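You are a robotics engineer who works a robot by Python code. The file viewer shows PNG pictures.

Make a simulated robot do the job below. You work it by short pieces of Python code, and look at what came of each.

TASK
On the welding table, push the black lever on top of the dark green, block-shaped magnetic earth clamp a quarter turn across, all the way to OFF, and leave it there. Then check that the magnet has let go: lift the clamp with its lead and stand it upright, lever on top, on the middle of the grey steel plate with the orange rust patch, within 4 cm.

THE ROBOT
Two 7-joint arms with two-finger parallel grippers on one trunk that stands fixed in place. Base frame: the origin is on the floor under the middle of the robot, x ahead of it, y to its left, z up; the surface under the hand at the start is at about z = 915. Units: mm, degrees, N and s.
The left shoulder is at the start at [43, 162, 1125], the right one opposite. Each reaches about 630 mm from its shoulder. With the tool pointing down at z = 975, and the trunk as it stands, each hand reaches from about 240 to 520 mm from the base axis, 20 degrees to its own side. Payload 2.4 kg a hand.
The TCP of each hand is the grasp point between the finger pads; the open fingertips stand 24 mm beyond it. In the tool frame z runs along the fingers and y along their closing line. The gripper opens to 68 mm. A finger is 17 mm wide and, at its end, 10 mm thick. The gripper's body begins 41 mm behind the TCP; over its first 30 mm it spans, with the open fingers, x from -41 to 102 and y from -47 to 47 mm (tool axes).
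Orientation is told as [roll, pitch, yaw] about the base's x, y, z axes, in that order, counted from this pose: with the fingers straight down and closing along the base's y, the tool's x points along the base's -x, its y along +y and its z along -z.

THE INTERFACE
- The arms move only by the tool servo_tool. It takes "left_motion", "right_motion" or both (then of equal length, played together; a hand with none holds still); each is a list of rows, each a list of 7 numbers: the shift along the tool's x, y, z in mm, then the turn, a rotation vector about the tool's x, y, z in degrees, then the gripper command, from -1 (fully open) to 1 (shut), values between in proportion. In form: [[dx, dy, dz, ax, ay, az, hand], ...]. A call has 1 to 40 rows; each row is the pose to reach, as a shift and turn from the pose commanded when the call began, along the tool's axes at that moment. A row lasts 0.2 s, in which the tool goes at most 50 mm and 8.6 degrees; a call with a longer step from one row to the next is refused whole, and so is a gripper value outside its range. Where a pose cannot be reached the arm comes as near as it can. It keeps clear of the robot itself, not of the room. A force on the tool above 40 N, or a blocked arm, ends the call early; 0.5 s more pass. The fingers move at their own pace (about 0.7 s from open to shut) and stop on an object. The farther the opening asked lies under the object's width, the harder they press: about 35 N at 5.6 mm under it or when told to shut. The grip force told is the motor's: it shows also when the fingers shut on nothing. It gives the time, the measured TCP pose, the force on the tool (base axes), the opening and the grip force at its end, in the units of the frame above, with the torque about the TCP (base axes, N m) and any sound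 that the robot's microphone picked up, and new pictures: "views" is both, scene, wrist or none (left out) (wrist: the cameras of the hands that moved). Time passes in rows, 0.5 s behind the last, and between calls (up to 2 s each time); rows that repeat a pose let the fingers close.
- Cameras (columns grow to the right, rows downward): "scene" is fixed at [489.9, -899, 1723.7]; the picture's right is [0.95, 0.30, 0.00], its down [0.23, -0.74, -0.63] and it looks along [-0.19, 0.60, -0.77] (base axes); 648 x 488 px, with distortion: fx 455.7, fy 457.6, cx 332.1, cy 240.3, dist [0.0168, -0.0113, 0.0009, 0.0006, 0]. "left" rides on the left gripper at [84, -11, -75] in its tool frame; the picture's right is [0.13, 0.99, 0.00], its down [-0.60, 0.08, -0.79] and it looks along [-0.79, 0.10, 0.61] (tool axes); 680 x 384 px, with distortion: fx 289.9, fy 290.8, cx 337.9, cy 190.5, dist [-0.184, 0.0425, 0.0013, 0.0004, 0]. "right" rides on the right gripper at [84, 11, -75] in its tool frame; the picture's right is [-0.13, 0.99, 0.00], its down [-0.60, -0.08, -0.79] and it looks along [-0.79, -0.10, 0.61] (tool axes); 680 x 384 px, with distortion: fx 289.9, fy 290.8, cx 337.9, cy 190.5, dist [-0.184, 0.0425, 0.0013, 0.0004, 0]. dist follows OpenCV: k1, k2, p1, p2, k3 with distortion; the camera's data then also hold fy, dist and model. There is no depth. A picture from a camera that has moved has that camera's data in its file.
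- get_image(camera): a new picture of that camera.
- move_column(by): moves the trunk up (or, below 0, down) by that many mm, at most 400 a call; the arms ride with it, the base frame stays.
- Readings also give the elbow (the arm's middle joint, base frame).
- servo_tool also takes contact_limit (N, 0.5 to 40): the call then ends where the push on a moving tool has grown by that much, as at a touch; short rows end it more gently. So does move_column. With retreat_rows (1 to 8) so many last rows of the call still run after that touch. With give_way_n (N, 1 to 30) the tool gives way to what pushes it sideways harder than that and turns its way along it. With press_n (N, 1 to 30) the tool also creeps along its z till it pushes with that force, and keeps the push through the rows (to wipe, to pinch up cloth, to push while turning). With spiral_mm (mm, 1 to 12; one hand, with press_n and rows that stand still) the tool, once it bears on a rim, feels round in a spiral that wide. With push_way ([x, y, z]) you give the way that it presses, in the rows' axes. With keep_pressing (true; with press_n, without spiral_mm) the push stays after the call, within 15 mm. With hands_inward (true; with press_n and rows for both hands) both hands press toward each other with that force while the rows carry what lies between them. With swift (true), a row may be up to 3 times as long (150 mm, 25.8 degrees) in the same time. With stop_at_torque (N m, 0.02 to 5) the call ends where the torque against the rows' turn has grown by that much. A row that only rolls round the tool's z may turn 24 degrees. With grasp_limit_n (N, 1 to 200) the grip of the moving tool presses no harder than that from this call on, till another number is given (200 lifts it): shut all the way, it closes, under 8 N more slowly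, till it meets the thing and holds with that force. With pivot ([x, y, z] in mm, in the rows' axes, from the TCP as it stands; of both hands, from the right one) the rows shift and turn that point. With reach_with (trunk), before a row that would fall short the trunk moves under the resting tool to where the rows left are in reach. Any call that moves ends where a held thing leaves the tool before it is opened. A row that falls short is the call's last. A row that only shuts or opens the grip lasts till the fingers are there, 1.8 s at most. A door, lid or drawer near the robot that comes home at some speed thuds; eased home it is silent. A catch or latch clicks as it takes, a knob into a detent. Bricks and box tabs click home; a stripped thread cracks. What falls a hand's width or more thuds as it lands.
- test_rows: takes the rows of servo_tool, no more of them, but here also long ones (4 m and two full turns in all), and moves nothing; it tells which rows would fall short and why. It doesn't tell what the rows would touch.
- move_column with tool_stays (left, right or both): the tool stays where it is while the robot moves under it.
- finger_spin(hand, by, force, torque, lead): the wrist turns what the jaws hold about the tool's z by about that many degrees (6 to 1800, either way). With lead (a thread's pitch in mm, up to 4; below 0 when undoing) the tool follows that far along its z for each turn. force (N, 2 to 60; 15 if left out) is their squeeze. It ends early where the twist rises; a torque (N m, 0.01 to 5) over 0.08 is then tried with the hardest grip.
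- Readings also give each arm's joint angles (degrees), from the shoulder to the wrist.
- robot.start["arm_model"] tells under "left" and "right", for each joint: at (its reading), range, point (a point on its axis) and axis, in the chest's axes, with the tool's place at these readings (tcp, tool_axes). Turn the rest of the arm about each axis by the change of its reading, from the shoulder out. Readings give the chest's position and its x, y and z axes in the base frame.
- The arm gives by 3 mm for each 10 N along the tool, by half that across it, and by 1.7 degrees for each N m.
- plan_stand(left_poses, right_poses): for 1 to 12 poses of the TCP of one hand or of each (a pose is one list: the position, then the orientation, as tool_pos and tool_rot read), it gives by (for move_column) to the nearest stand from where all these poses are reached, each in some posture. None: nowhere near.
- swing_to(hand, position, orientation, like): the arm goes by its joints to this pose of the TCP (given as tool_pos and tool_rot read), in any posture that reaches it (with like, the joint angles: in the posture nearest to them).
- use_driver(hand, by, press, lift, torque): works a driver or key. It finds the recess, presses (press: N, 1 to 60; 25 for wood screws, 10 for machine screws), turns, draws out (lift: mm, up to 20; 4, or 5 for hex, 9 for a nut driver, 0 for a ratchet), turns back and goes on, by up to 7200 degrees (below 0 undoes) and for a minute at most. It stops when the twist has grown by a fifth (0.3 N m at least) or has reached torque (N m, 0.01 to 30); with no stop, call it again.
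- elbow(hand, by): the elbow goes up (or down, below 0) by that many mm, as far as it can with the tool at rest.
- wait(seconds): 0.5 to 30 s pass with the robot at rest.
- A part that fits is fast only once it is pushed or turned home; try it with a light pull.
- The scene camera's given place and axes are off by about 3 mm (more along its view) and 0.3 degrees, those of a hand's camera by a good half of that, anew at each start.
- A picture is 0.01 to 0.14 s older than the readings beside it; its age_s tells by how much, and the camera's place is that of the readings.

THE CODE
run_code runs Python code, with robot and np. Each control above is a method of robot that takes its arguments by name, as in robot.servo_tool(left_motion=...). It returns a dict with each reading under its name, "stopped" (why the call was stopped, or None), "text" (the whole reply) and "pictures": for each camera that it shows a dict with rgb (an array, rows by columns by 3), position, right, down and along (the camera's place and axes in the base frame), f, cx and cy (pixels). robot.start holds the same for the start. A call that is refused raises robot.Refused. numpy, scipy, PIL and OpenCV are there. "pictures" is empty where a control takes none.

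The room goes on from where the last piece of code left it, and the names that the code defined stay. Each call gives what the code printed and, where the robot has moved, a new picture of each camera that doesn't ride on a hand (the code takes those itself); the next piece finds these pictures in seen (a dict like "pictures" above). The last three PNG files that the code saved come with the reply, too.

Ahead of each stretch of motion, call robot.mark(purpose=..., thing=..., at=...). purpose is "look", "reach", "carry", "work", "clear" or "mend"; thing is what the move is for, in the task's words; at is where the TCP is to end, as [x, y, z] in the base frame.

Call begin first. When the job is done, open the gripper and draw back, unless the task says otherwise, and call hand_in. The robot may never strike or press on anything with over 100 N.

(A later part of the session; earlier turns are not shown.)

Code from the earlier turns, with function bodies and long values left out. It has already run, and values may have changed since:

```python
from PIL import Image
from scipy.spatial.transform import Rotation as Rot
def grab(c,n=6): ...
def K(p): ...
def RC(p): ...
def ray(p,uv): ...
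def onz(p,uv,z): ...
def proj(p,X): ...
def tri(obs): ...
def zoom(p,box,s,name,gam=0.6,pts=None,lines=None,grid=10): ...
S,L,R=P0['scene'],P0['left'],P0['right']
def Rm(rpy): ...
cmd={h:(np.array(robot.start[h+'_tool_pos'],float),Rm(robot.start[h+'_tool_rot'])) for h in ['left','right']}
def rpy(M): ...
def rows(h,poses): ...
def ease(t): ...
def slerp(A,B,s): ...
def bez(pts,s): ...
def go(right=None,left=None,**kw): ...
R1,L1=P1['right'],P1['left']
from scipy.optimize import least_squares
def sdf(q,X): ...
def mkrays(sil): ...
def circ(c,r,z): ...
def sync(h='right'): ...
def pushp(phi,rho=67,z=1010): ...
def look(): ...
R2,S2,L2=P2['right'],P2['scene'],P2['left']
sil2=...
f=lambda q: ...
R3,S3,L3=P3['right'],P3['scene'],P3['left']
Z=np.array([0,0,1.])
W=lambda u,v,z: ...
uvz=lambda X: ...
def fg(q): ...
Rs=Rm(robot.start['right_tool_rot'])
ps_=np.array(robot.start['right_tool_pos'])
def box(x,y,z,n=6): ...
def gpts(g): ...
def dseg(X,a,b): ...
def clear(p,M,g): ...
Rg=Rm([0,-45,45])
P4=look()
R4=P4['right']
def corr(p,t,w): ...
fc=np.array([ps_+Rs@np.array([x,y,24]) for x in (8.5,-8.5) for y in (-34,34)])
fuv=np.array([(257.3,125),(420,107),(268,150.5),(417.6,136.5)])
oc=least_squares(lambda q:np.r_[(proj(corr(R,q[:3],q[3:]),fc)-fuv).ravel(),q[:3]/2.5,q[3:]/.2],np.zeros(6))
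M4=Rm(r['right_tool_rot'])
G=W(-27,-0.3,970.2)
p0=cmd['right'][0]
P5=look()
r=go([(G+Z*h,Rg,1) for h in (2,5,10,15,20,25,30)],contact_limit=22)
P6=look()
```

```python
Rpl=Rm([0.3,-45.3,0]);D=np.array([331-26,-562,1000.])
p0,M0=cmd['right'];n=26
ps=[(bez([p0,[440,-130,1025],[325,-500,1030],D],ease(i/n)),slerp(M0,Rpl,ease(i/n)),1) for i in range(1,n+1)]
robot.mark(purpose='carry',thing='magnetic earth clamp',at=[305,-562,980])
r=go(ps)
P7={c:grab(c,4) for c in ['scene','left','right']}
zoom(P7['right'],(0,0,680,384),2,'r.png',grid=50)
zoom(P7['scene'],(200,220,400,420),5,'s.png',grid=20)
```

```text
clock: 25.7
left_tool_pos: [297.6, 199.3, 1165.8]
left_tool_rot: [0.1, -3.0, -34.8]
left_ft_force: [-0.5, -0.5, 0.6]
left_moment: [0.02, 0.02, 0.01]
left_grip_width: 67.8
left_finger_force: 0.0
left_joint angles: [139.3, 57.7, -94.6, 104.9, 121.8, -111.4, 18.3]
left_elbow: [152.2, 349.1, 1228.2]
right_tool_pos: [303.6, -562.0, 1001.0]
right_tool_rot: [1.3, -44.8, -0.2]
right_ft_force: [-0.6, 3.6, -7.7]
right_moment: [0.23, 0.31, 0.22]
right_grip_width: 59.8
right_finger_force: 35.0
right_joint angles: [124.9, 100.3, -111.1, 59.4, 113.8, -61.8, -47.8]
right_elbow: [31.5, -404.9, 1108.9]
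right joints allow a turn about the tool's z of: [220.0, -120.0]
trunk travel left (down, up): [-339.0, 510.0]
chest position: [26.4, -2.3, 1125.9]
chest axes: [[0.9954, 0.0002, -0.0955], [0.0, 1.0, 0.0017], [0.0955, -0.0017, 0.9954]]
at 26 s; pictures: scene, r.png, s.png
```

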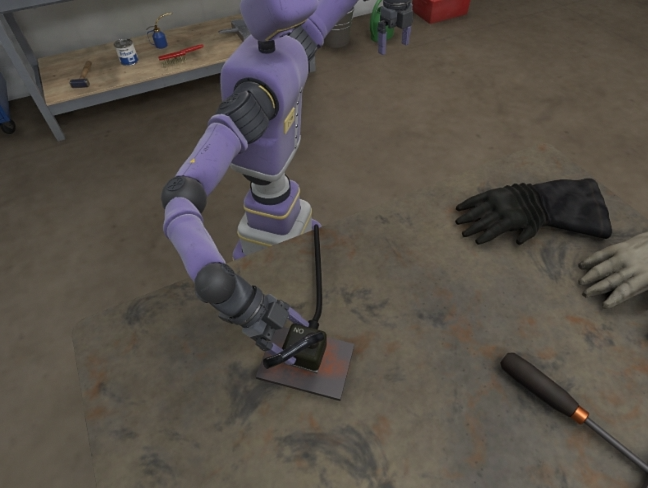

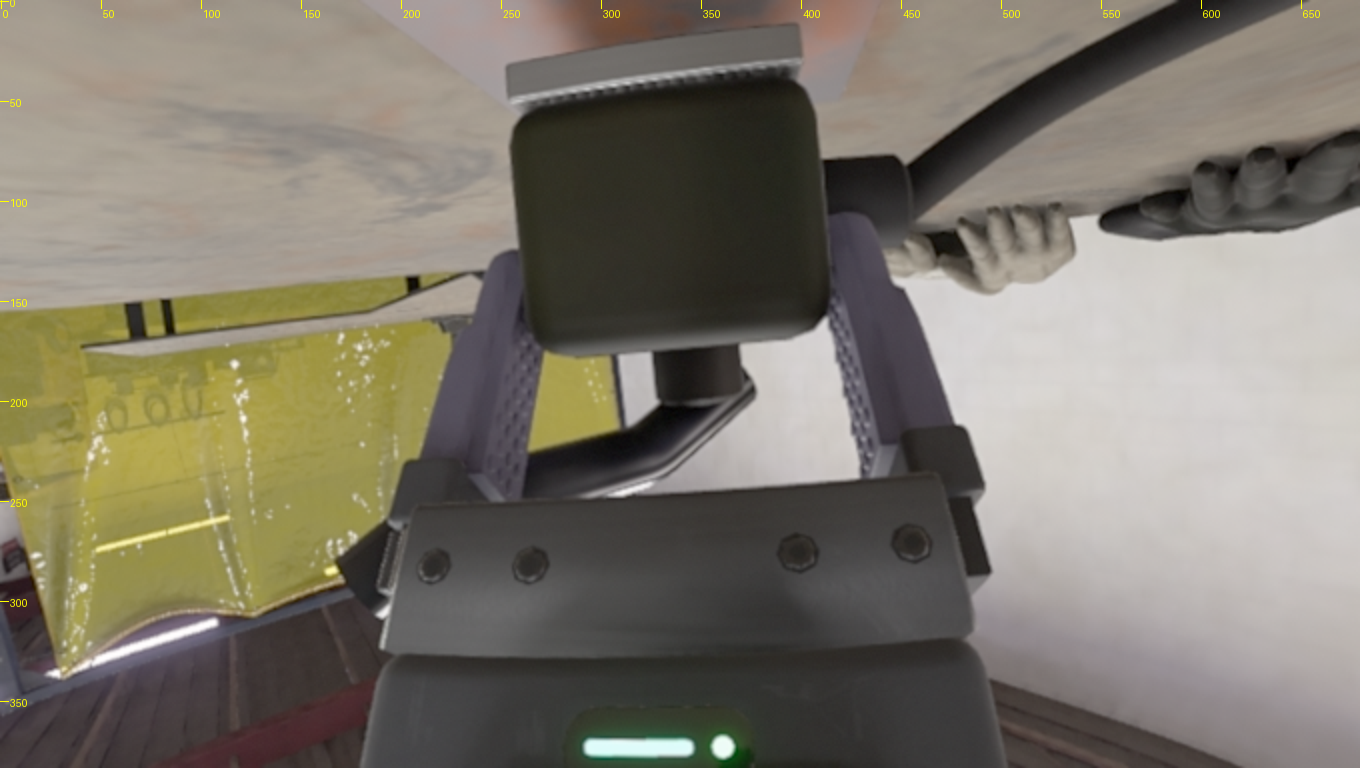

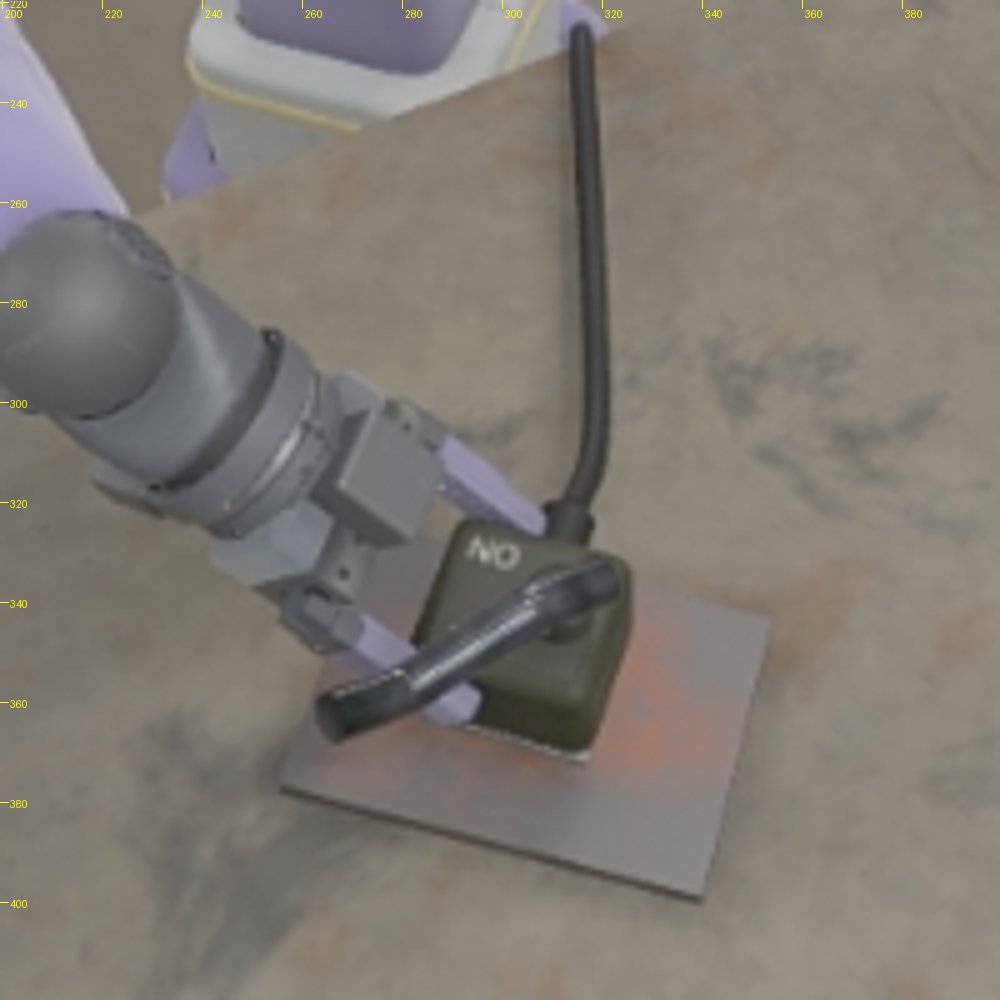

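```python
p0,M0=cmd['right'];Rpl2=Rm([-0.2,-45.1,0.2])
ps=[]
for i,z in enumerate([995,990,986,983,981,979.5,978,977,976]):
    s=min(1,(i+1)/4);ps.append((np.array([305+1*s,-562+3*s,z]),slerp(M0,Rpl2,s),1))
robot.mark(purpose='carry',thing='magnetic earth clamp',at=[306,-559,978])
r=go(ps,contact_limit=8)
P8={c:grab(c,4) for c in ['scene','right']}
zoom(P8['right'],(0,0,680,384),2,'r.png',grid=50)
zoom(P8['scene'],(235,290,365,410),8,'s.png',grid=20)
```

```text
clock: 27.9
left_tool_pos: [297.6, 199.3, 1165.8]
left_tool_rot: [0.1, -3.0, -34.8]
left_ft_force: [-0.6, -1.0, -0.3]
left_moment: [-0.02, -0.02, 0.0]
left_grip_width: 67.8
left_finger_force: 0.1
left_joint angles: [139.3, 57.6, -94.6, 104.8, 121.8, -111.4, 18.3]
left_elbow: [152.2, 349.1, 1228.2]
right_tool_pos: [303.9, -560.1, 982.1]
right_tool_rot: [1.3, -45.0, -0.6]
right_ft_force: [-1.2, 1.8, -3.0]
right_moment: [0.15, 0.06, 0.12]
right_grip_width: 59.8
right_finger_force: 35.3
right_joint angles: [128.1, 101.5, -117.7, 60.8, 115.1, -58.1, -48.5]
right_elbow: [26.3, -401.3, 1099.7]
right joints allow a turn about the tool's z of: [220.0, -120.0]
trunk travel left (down, up): [-339.0, 510.0]
chest position: [26.0, -2.2, 1125.9]
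chest axes: [[0.9955, 0.0002, -0.0952], [0.0, 1.0, 0.0016], [0.0952, -0.0016, 0.9955]]
stopped in row 9 (right hand): the force on the tool changed by as much as was asked; the commanded pose now lies on the row's line, as far along as the tool got
at 28 s; pictures: scene, r.png, s.png
```

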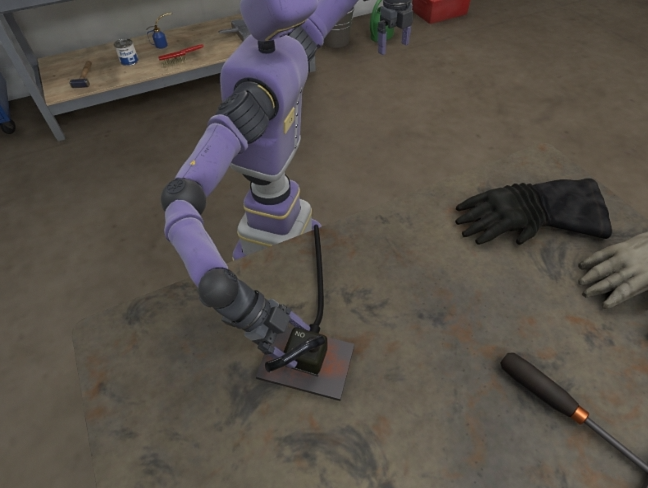

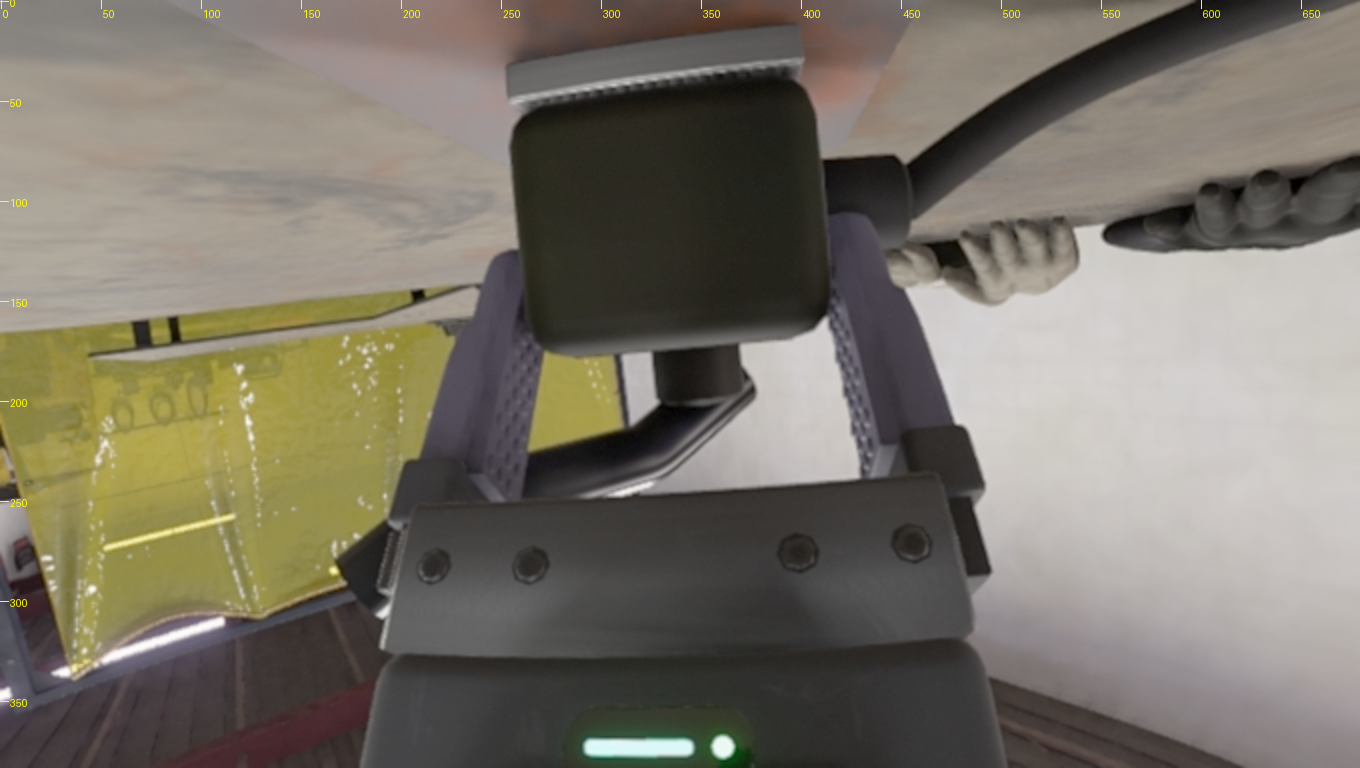

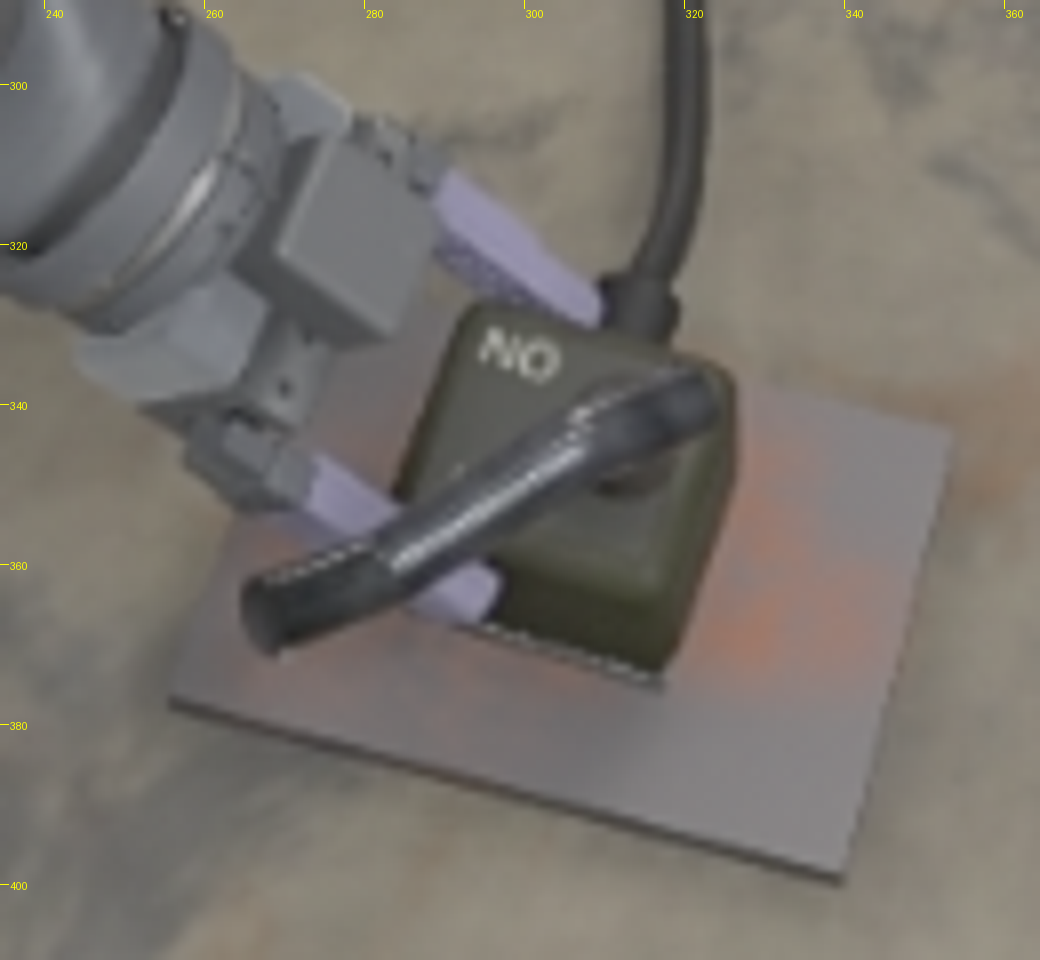

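```python
p0,M0=cmd['right'];zt=M0[:,2];p1=p0-0.8*Z
E=p1-100*zt+np.array([0,25,35])
ps=[(p1,M0,-1)]*2+[(bez([p1,p1-70*zt,p1-95*zt,E],ease(i/10)),M0,-1) for i in range(1,11)]
robot.mark(purpose='clear',thing='magnetic earth clamp',at=list(E))
r=go(ps)
P9={c:grab(c,6) for c in ['scene','right']}
zoom(P9['right'],(0,0,680,384),2,'r.png',grid=50)
zoom(P9['scene'],(235,290,365,410),8,'s.png',grid=10)
```

```text
clock: 32.2
left_tool_pos: [297.5, 199.3, 1165.9]
left_tool_rot: [0.1, -3.0, -34.8]
left_ft_force: [0.6, -0.3, -0.4]
left_moment: [-0.03, 0.0, 0.01]
left_grip_width: 67.8
left_finger_force: 0.1
left_joint angles: [139.2, 57.5, -94.7, 104.7, 121.7, -111.4, 18.3]
left_elbow: [152.2, 349.1, 1228.2]
right_tool_pos: [233.1, -534.5, 1086.3]
right_tool_rot: [-0.4, -45.4, 0.3]
right_ft_force: [0.5, 0.2, 1.4]
right_moment: [-0.01, -0.02, -0.02]
right_grip_width: 68.1
right_finger_force: 0.0
right_joint angles: [121.8, 113.4, -80.3, 80.8, 98.5, -83.3, -32.7]
right_elbow: [-21.8, -393.3, 1097.3]
right joints allow a turn about the tool's z of: [200.0, -140.0]
trunk travel left (down, up): [-339.0, 510.0]
chest position: [26.2, -1.1, 1125.6]
chest axes: [[0.9955, 0.0001, -0.0947], [0.0, 1.0, 0.0014], [0.0947, -0.0014, 0.9955]]
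at 32 s; pictures: scene, r.png, s.png
```

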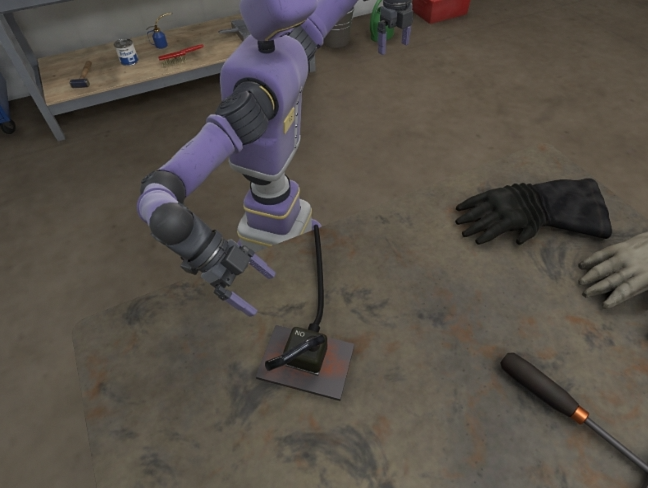

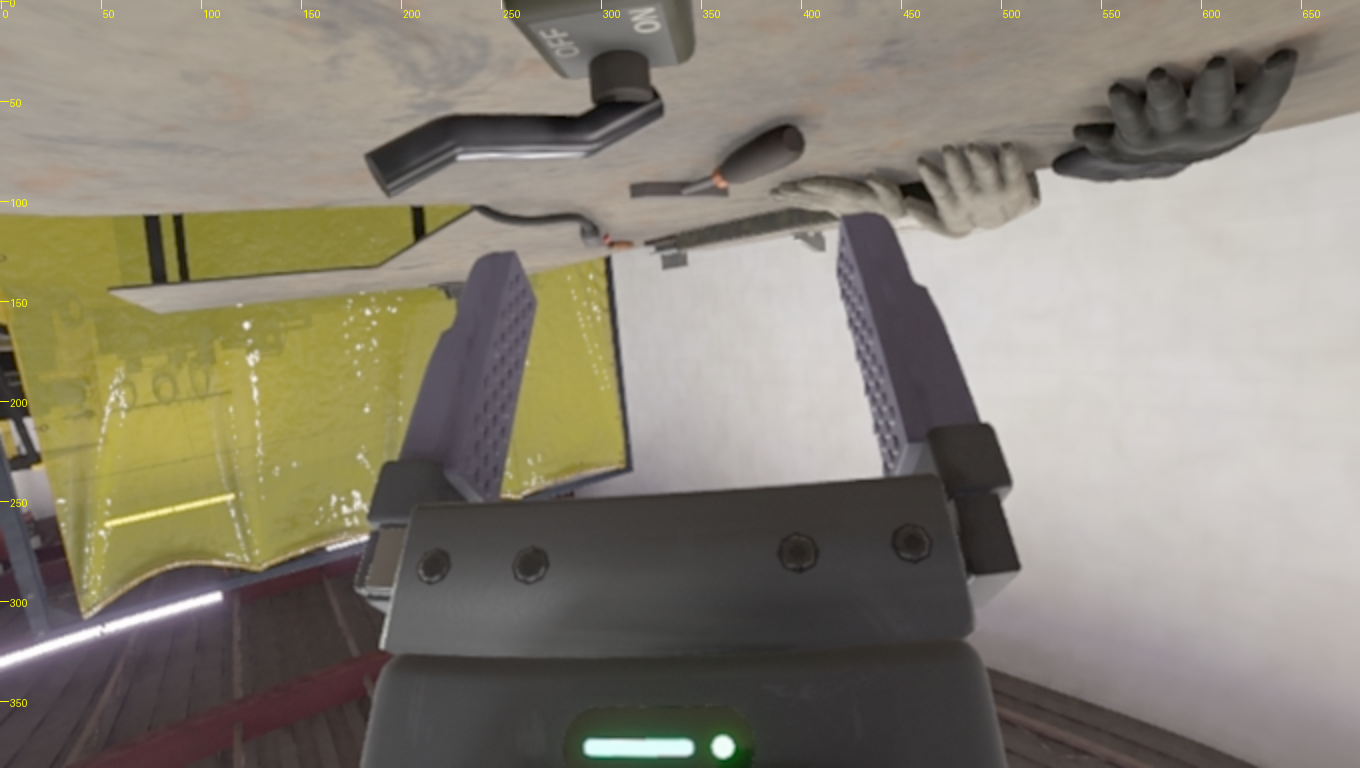

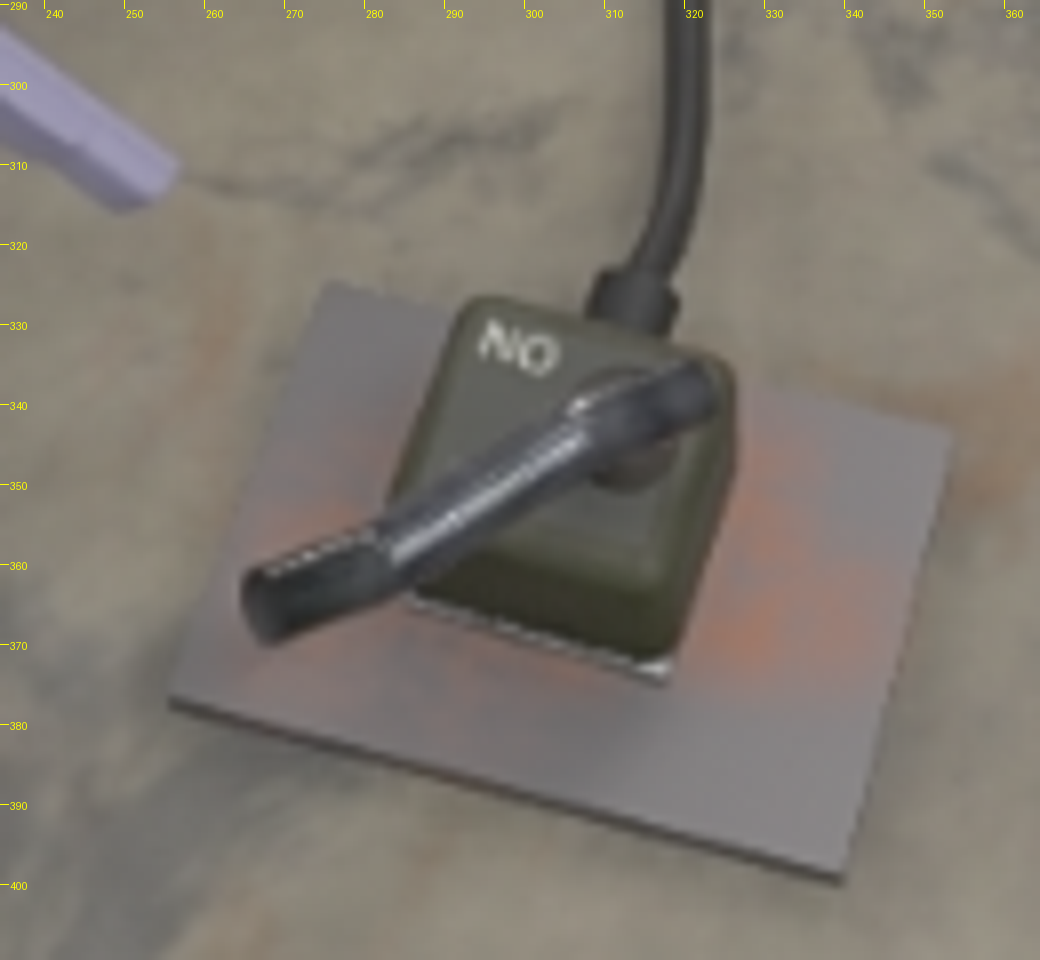

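```python
a=onz(S,(285.5,366),925);b=onz(S,(317.5,375.3),925);u=(b-a)/np.linalg.norm(b-a);c=(a+b)/2+28*np.array([-u[1],u[0],0])
m=np.mean([onz(S,uv,925) for uv in [(275.3,324.5),(255.5,376),(340,398.5),(353.7,343.5)]],0)
print(c,m,np.linalg.norm(c-m))
t=onz(S,(266.5,365.5),1027);h=c+15.5*u
ang=lambda d:np.degrees(np.arctan2(d[1],d[0]))
print('lever turn',(ang(t-h)-ang(u))%360-(191.7-45))
Sf=grab('scene',6);print(np.abs(Sf['rgb']-P9['scene']['rgb'])[315:400,250:360].mean())
d=np.abs(Sf['rgb']-S['rgb']).mean(2);Image.fromarray(np.clip(d*6,0,255).astype(np.uint8)).save('d.png')
```

```text
[ 330.2 -556.7  925. ] [ 331.1 -561.7  925. ] 5.045994718061952
lever turn 88.75700510862626
0.3503149138443256
at 32 s; pictures: d.png
```

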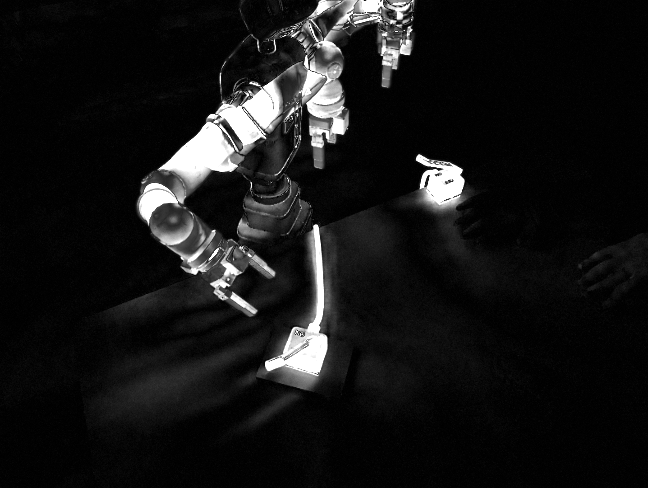

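Request:
hand_in()

```text
Handed in.
```

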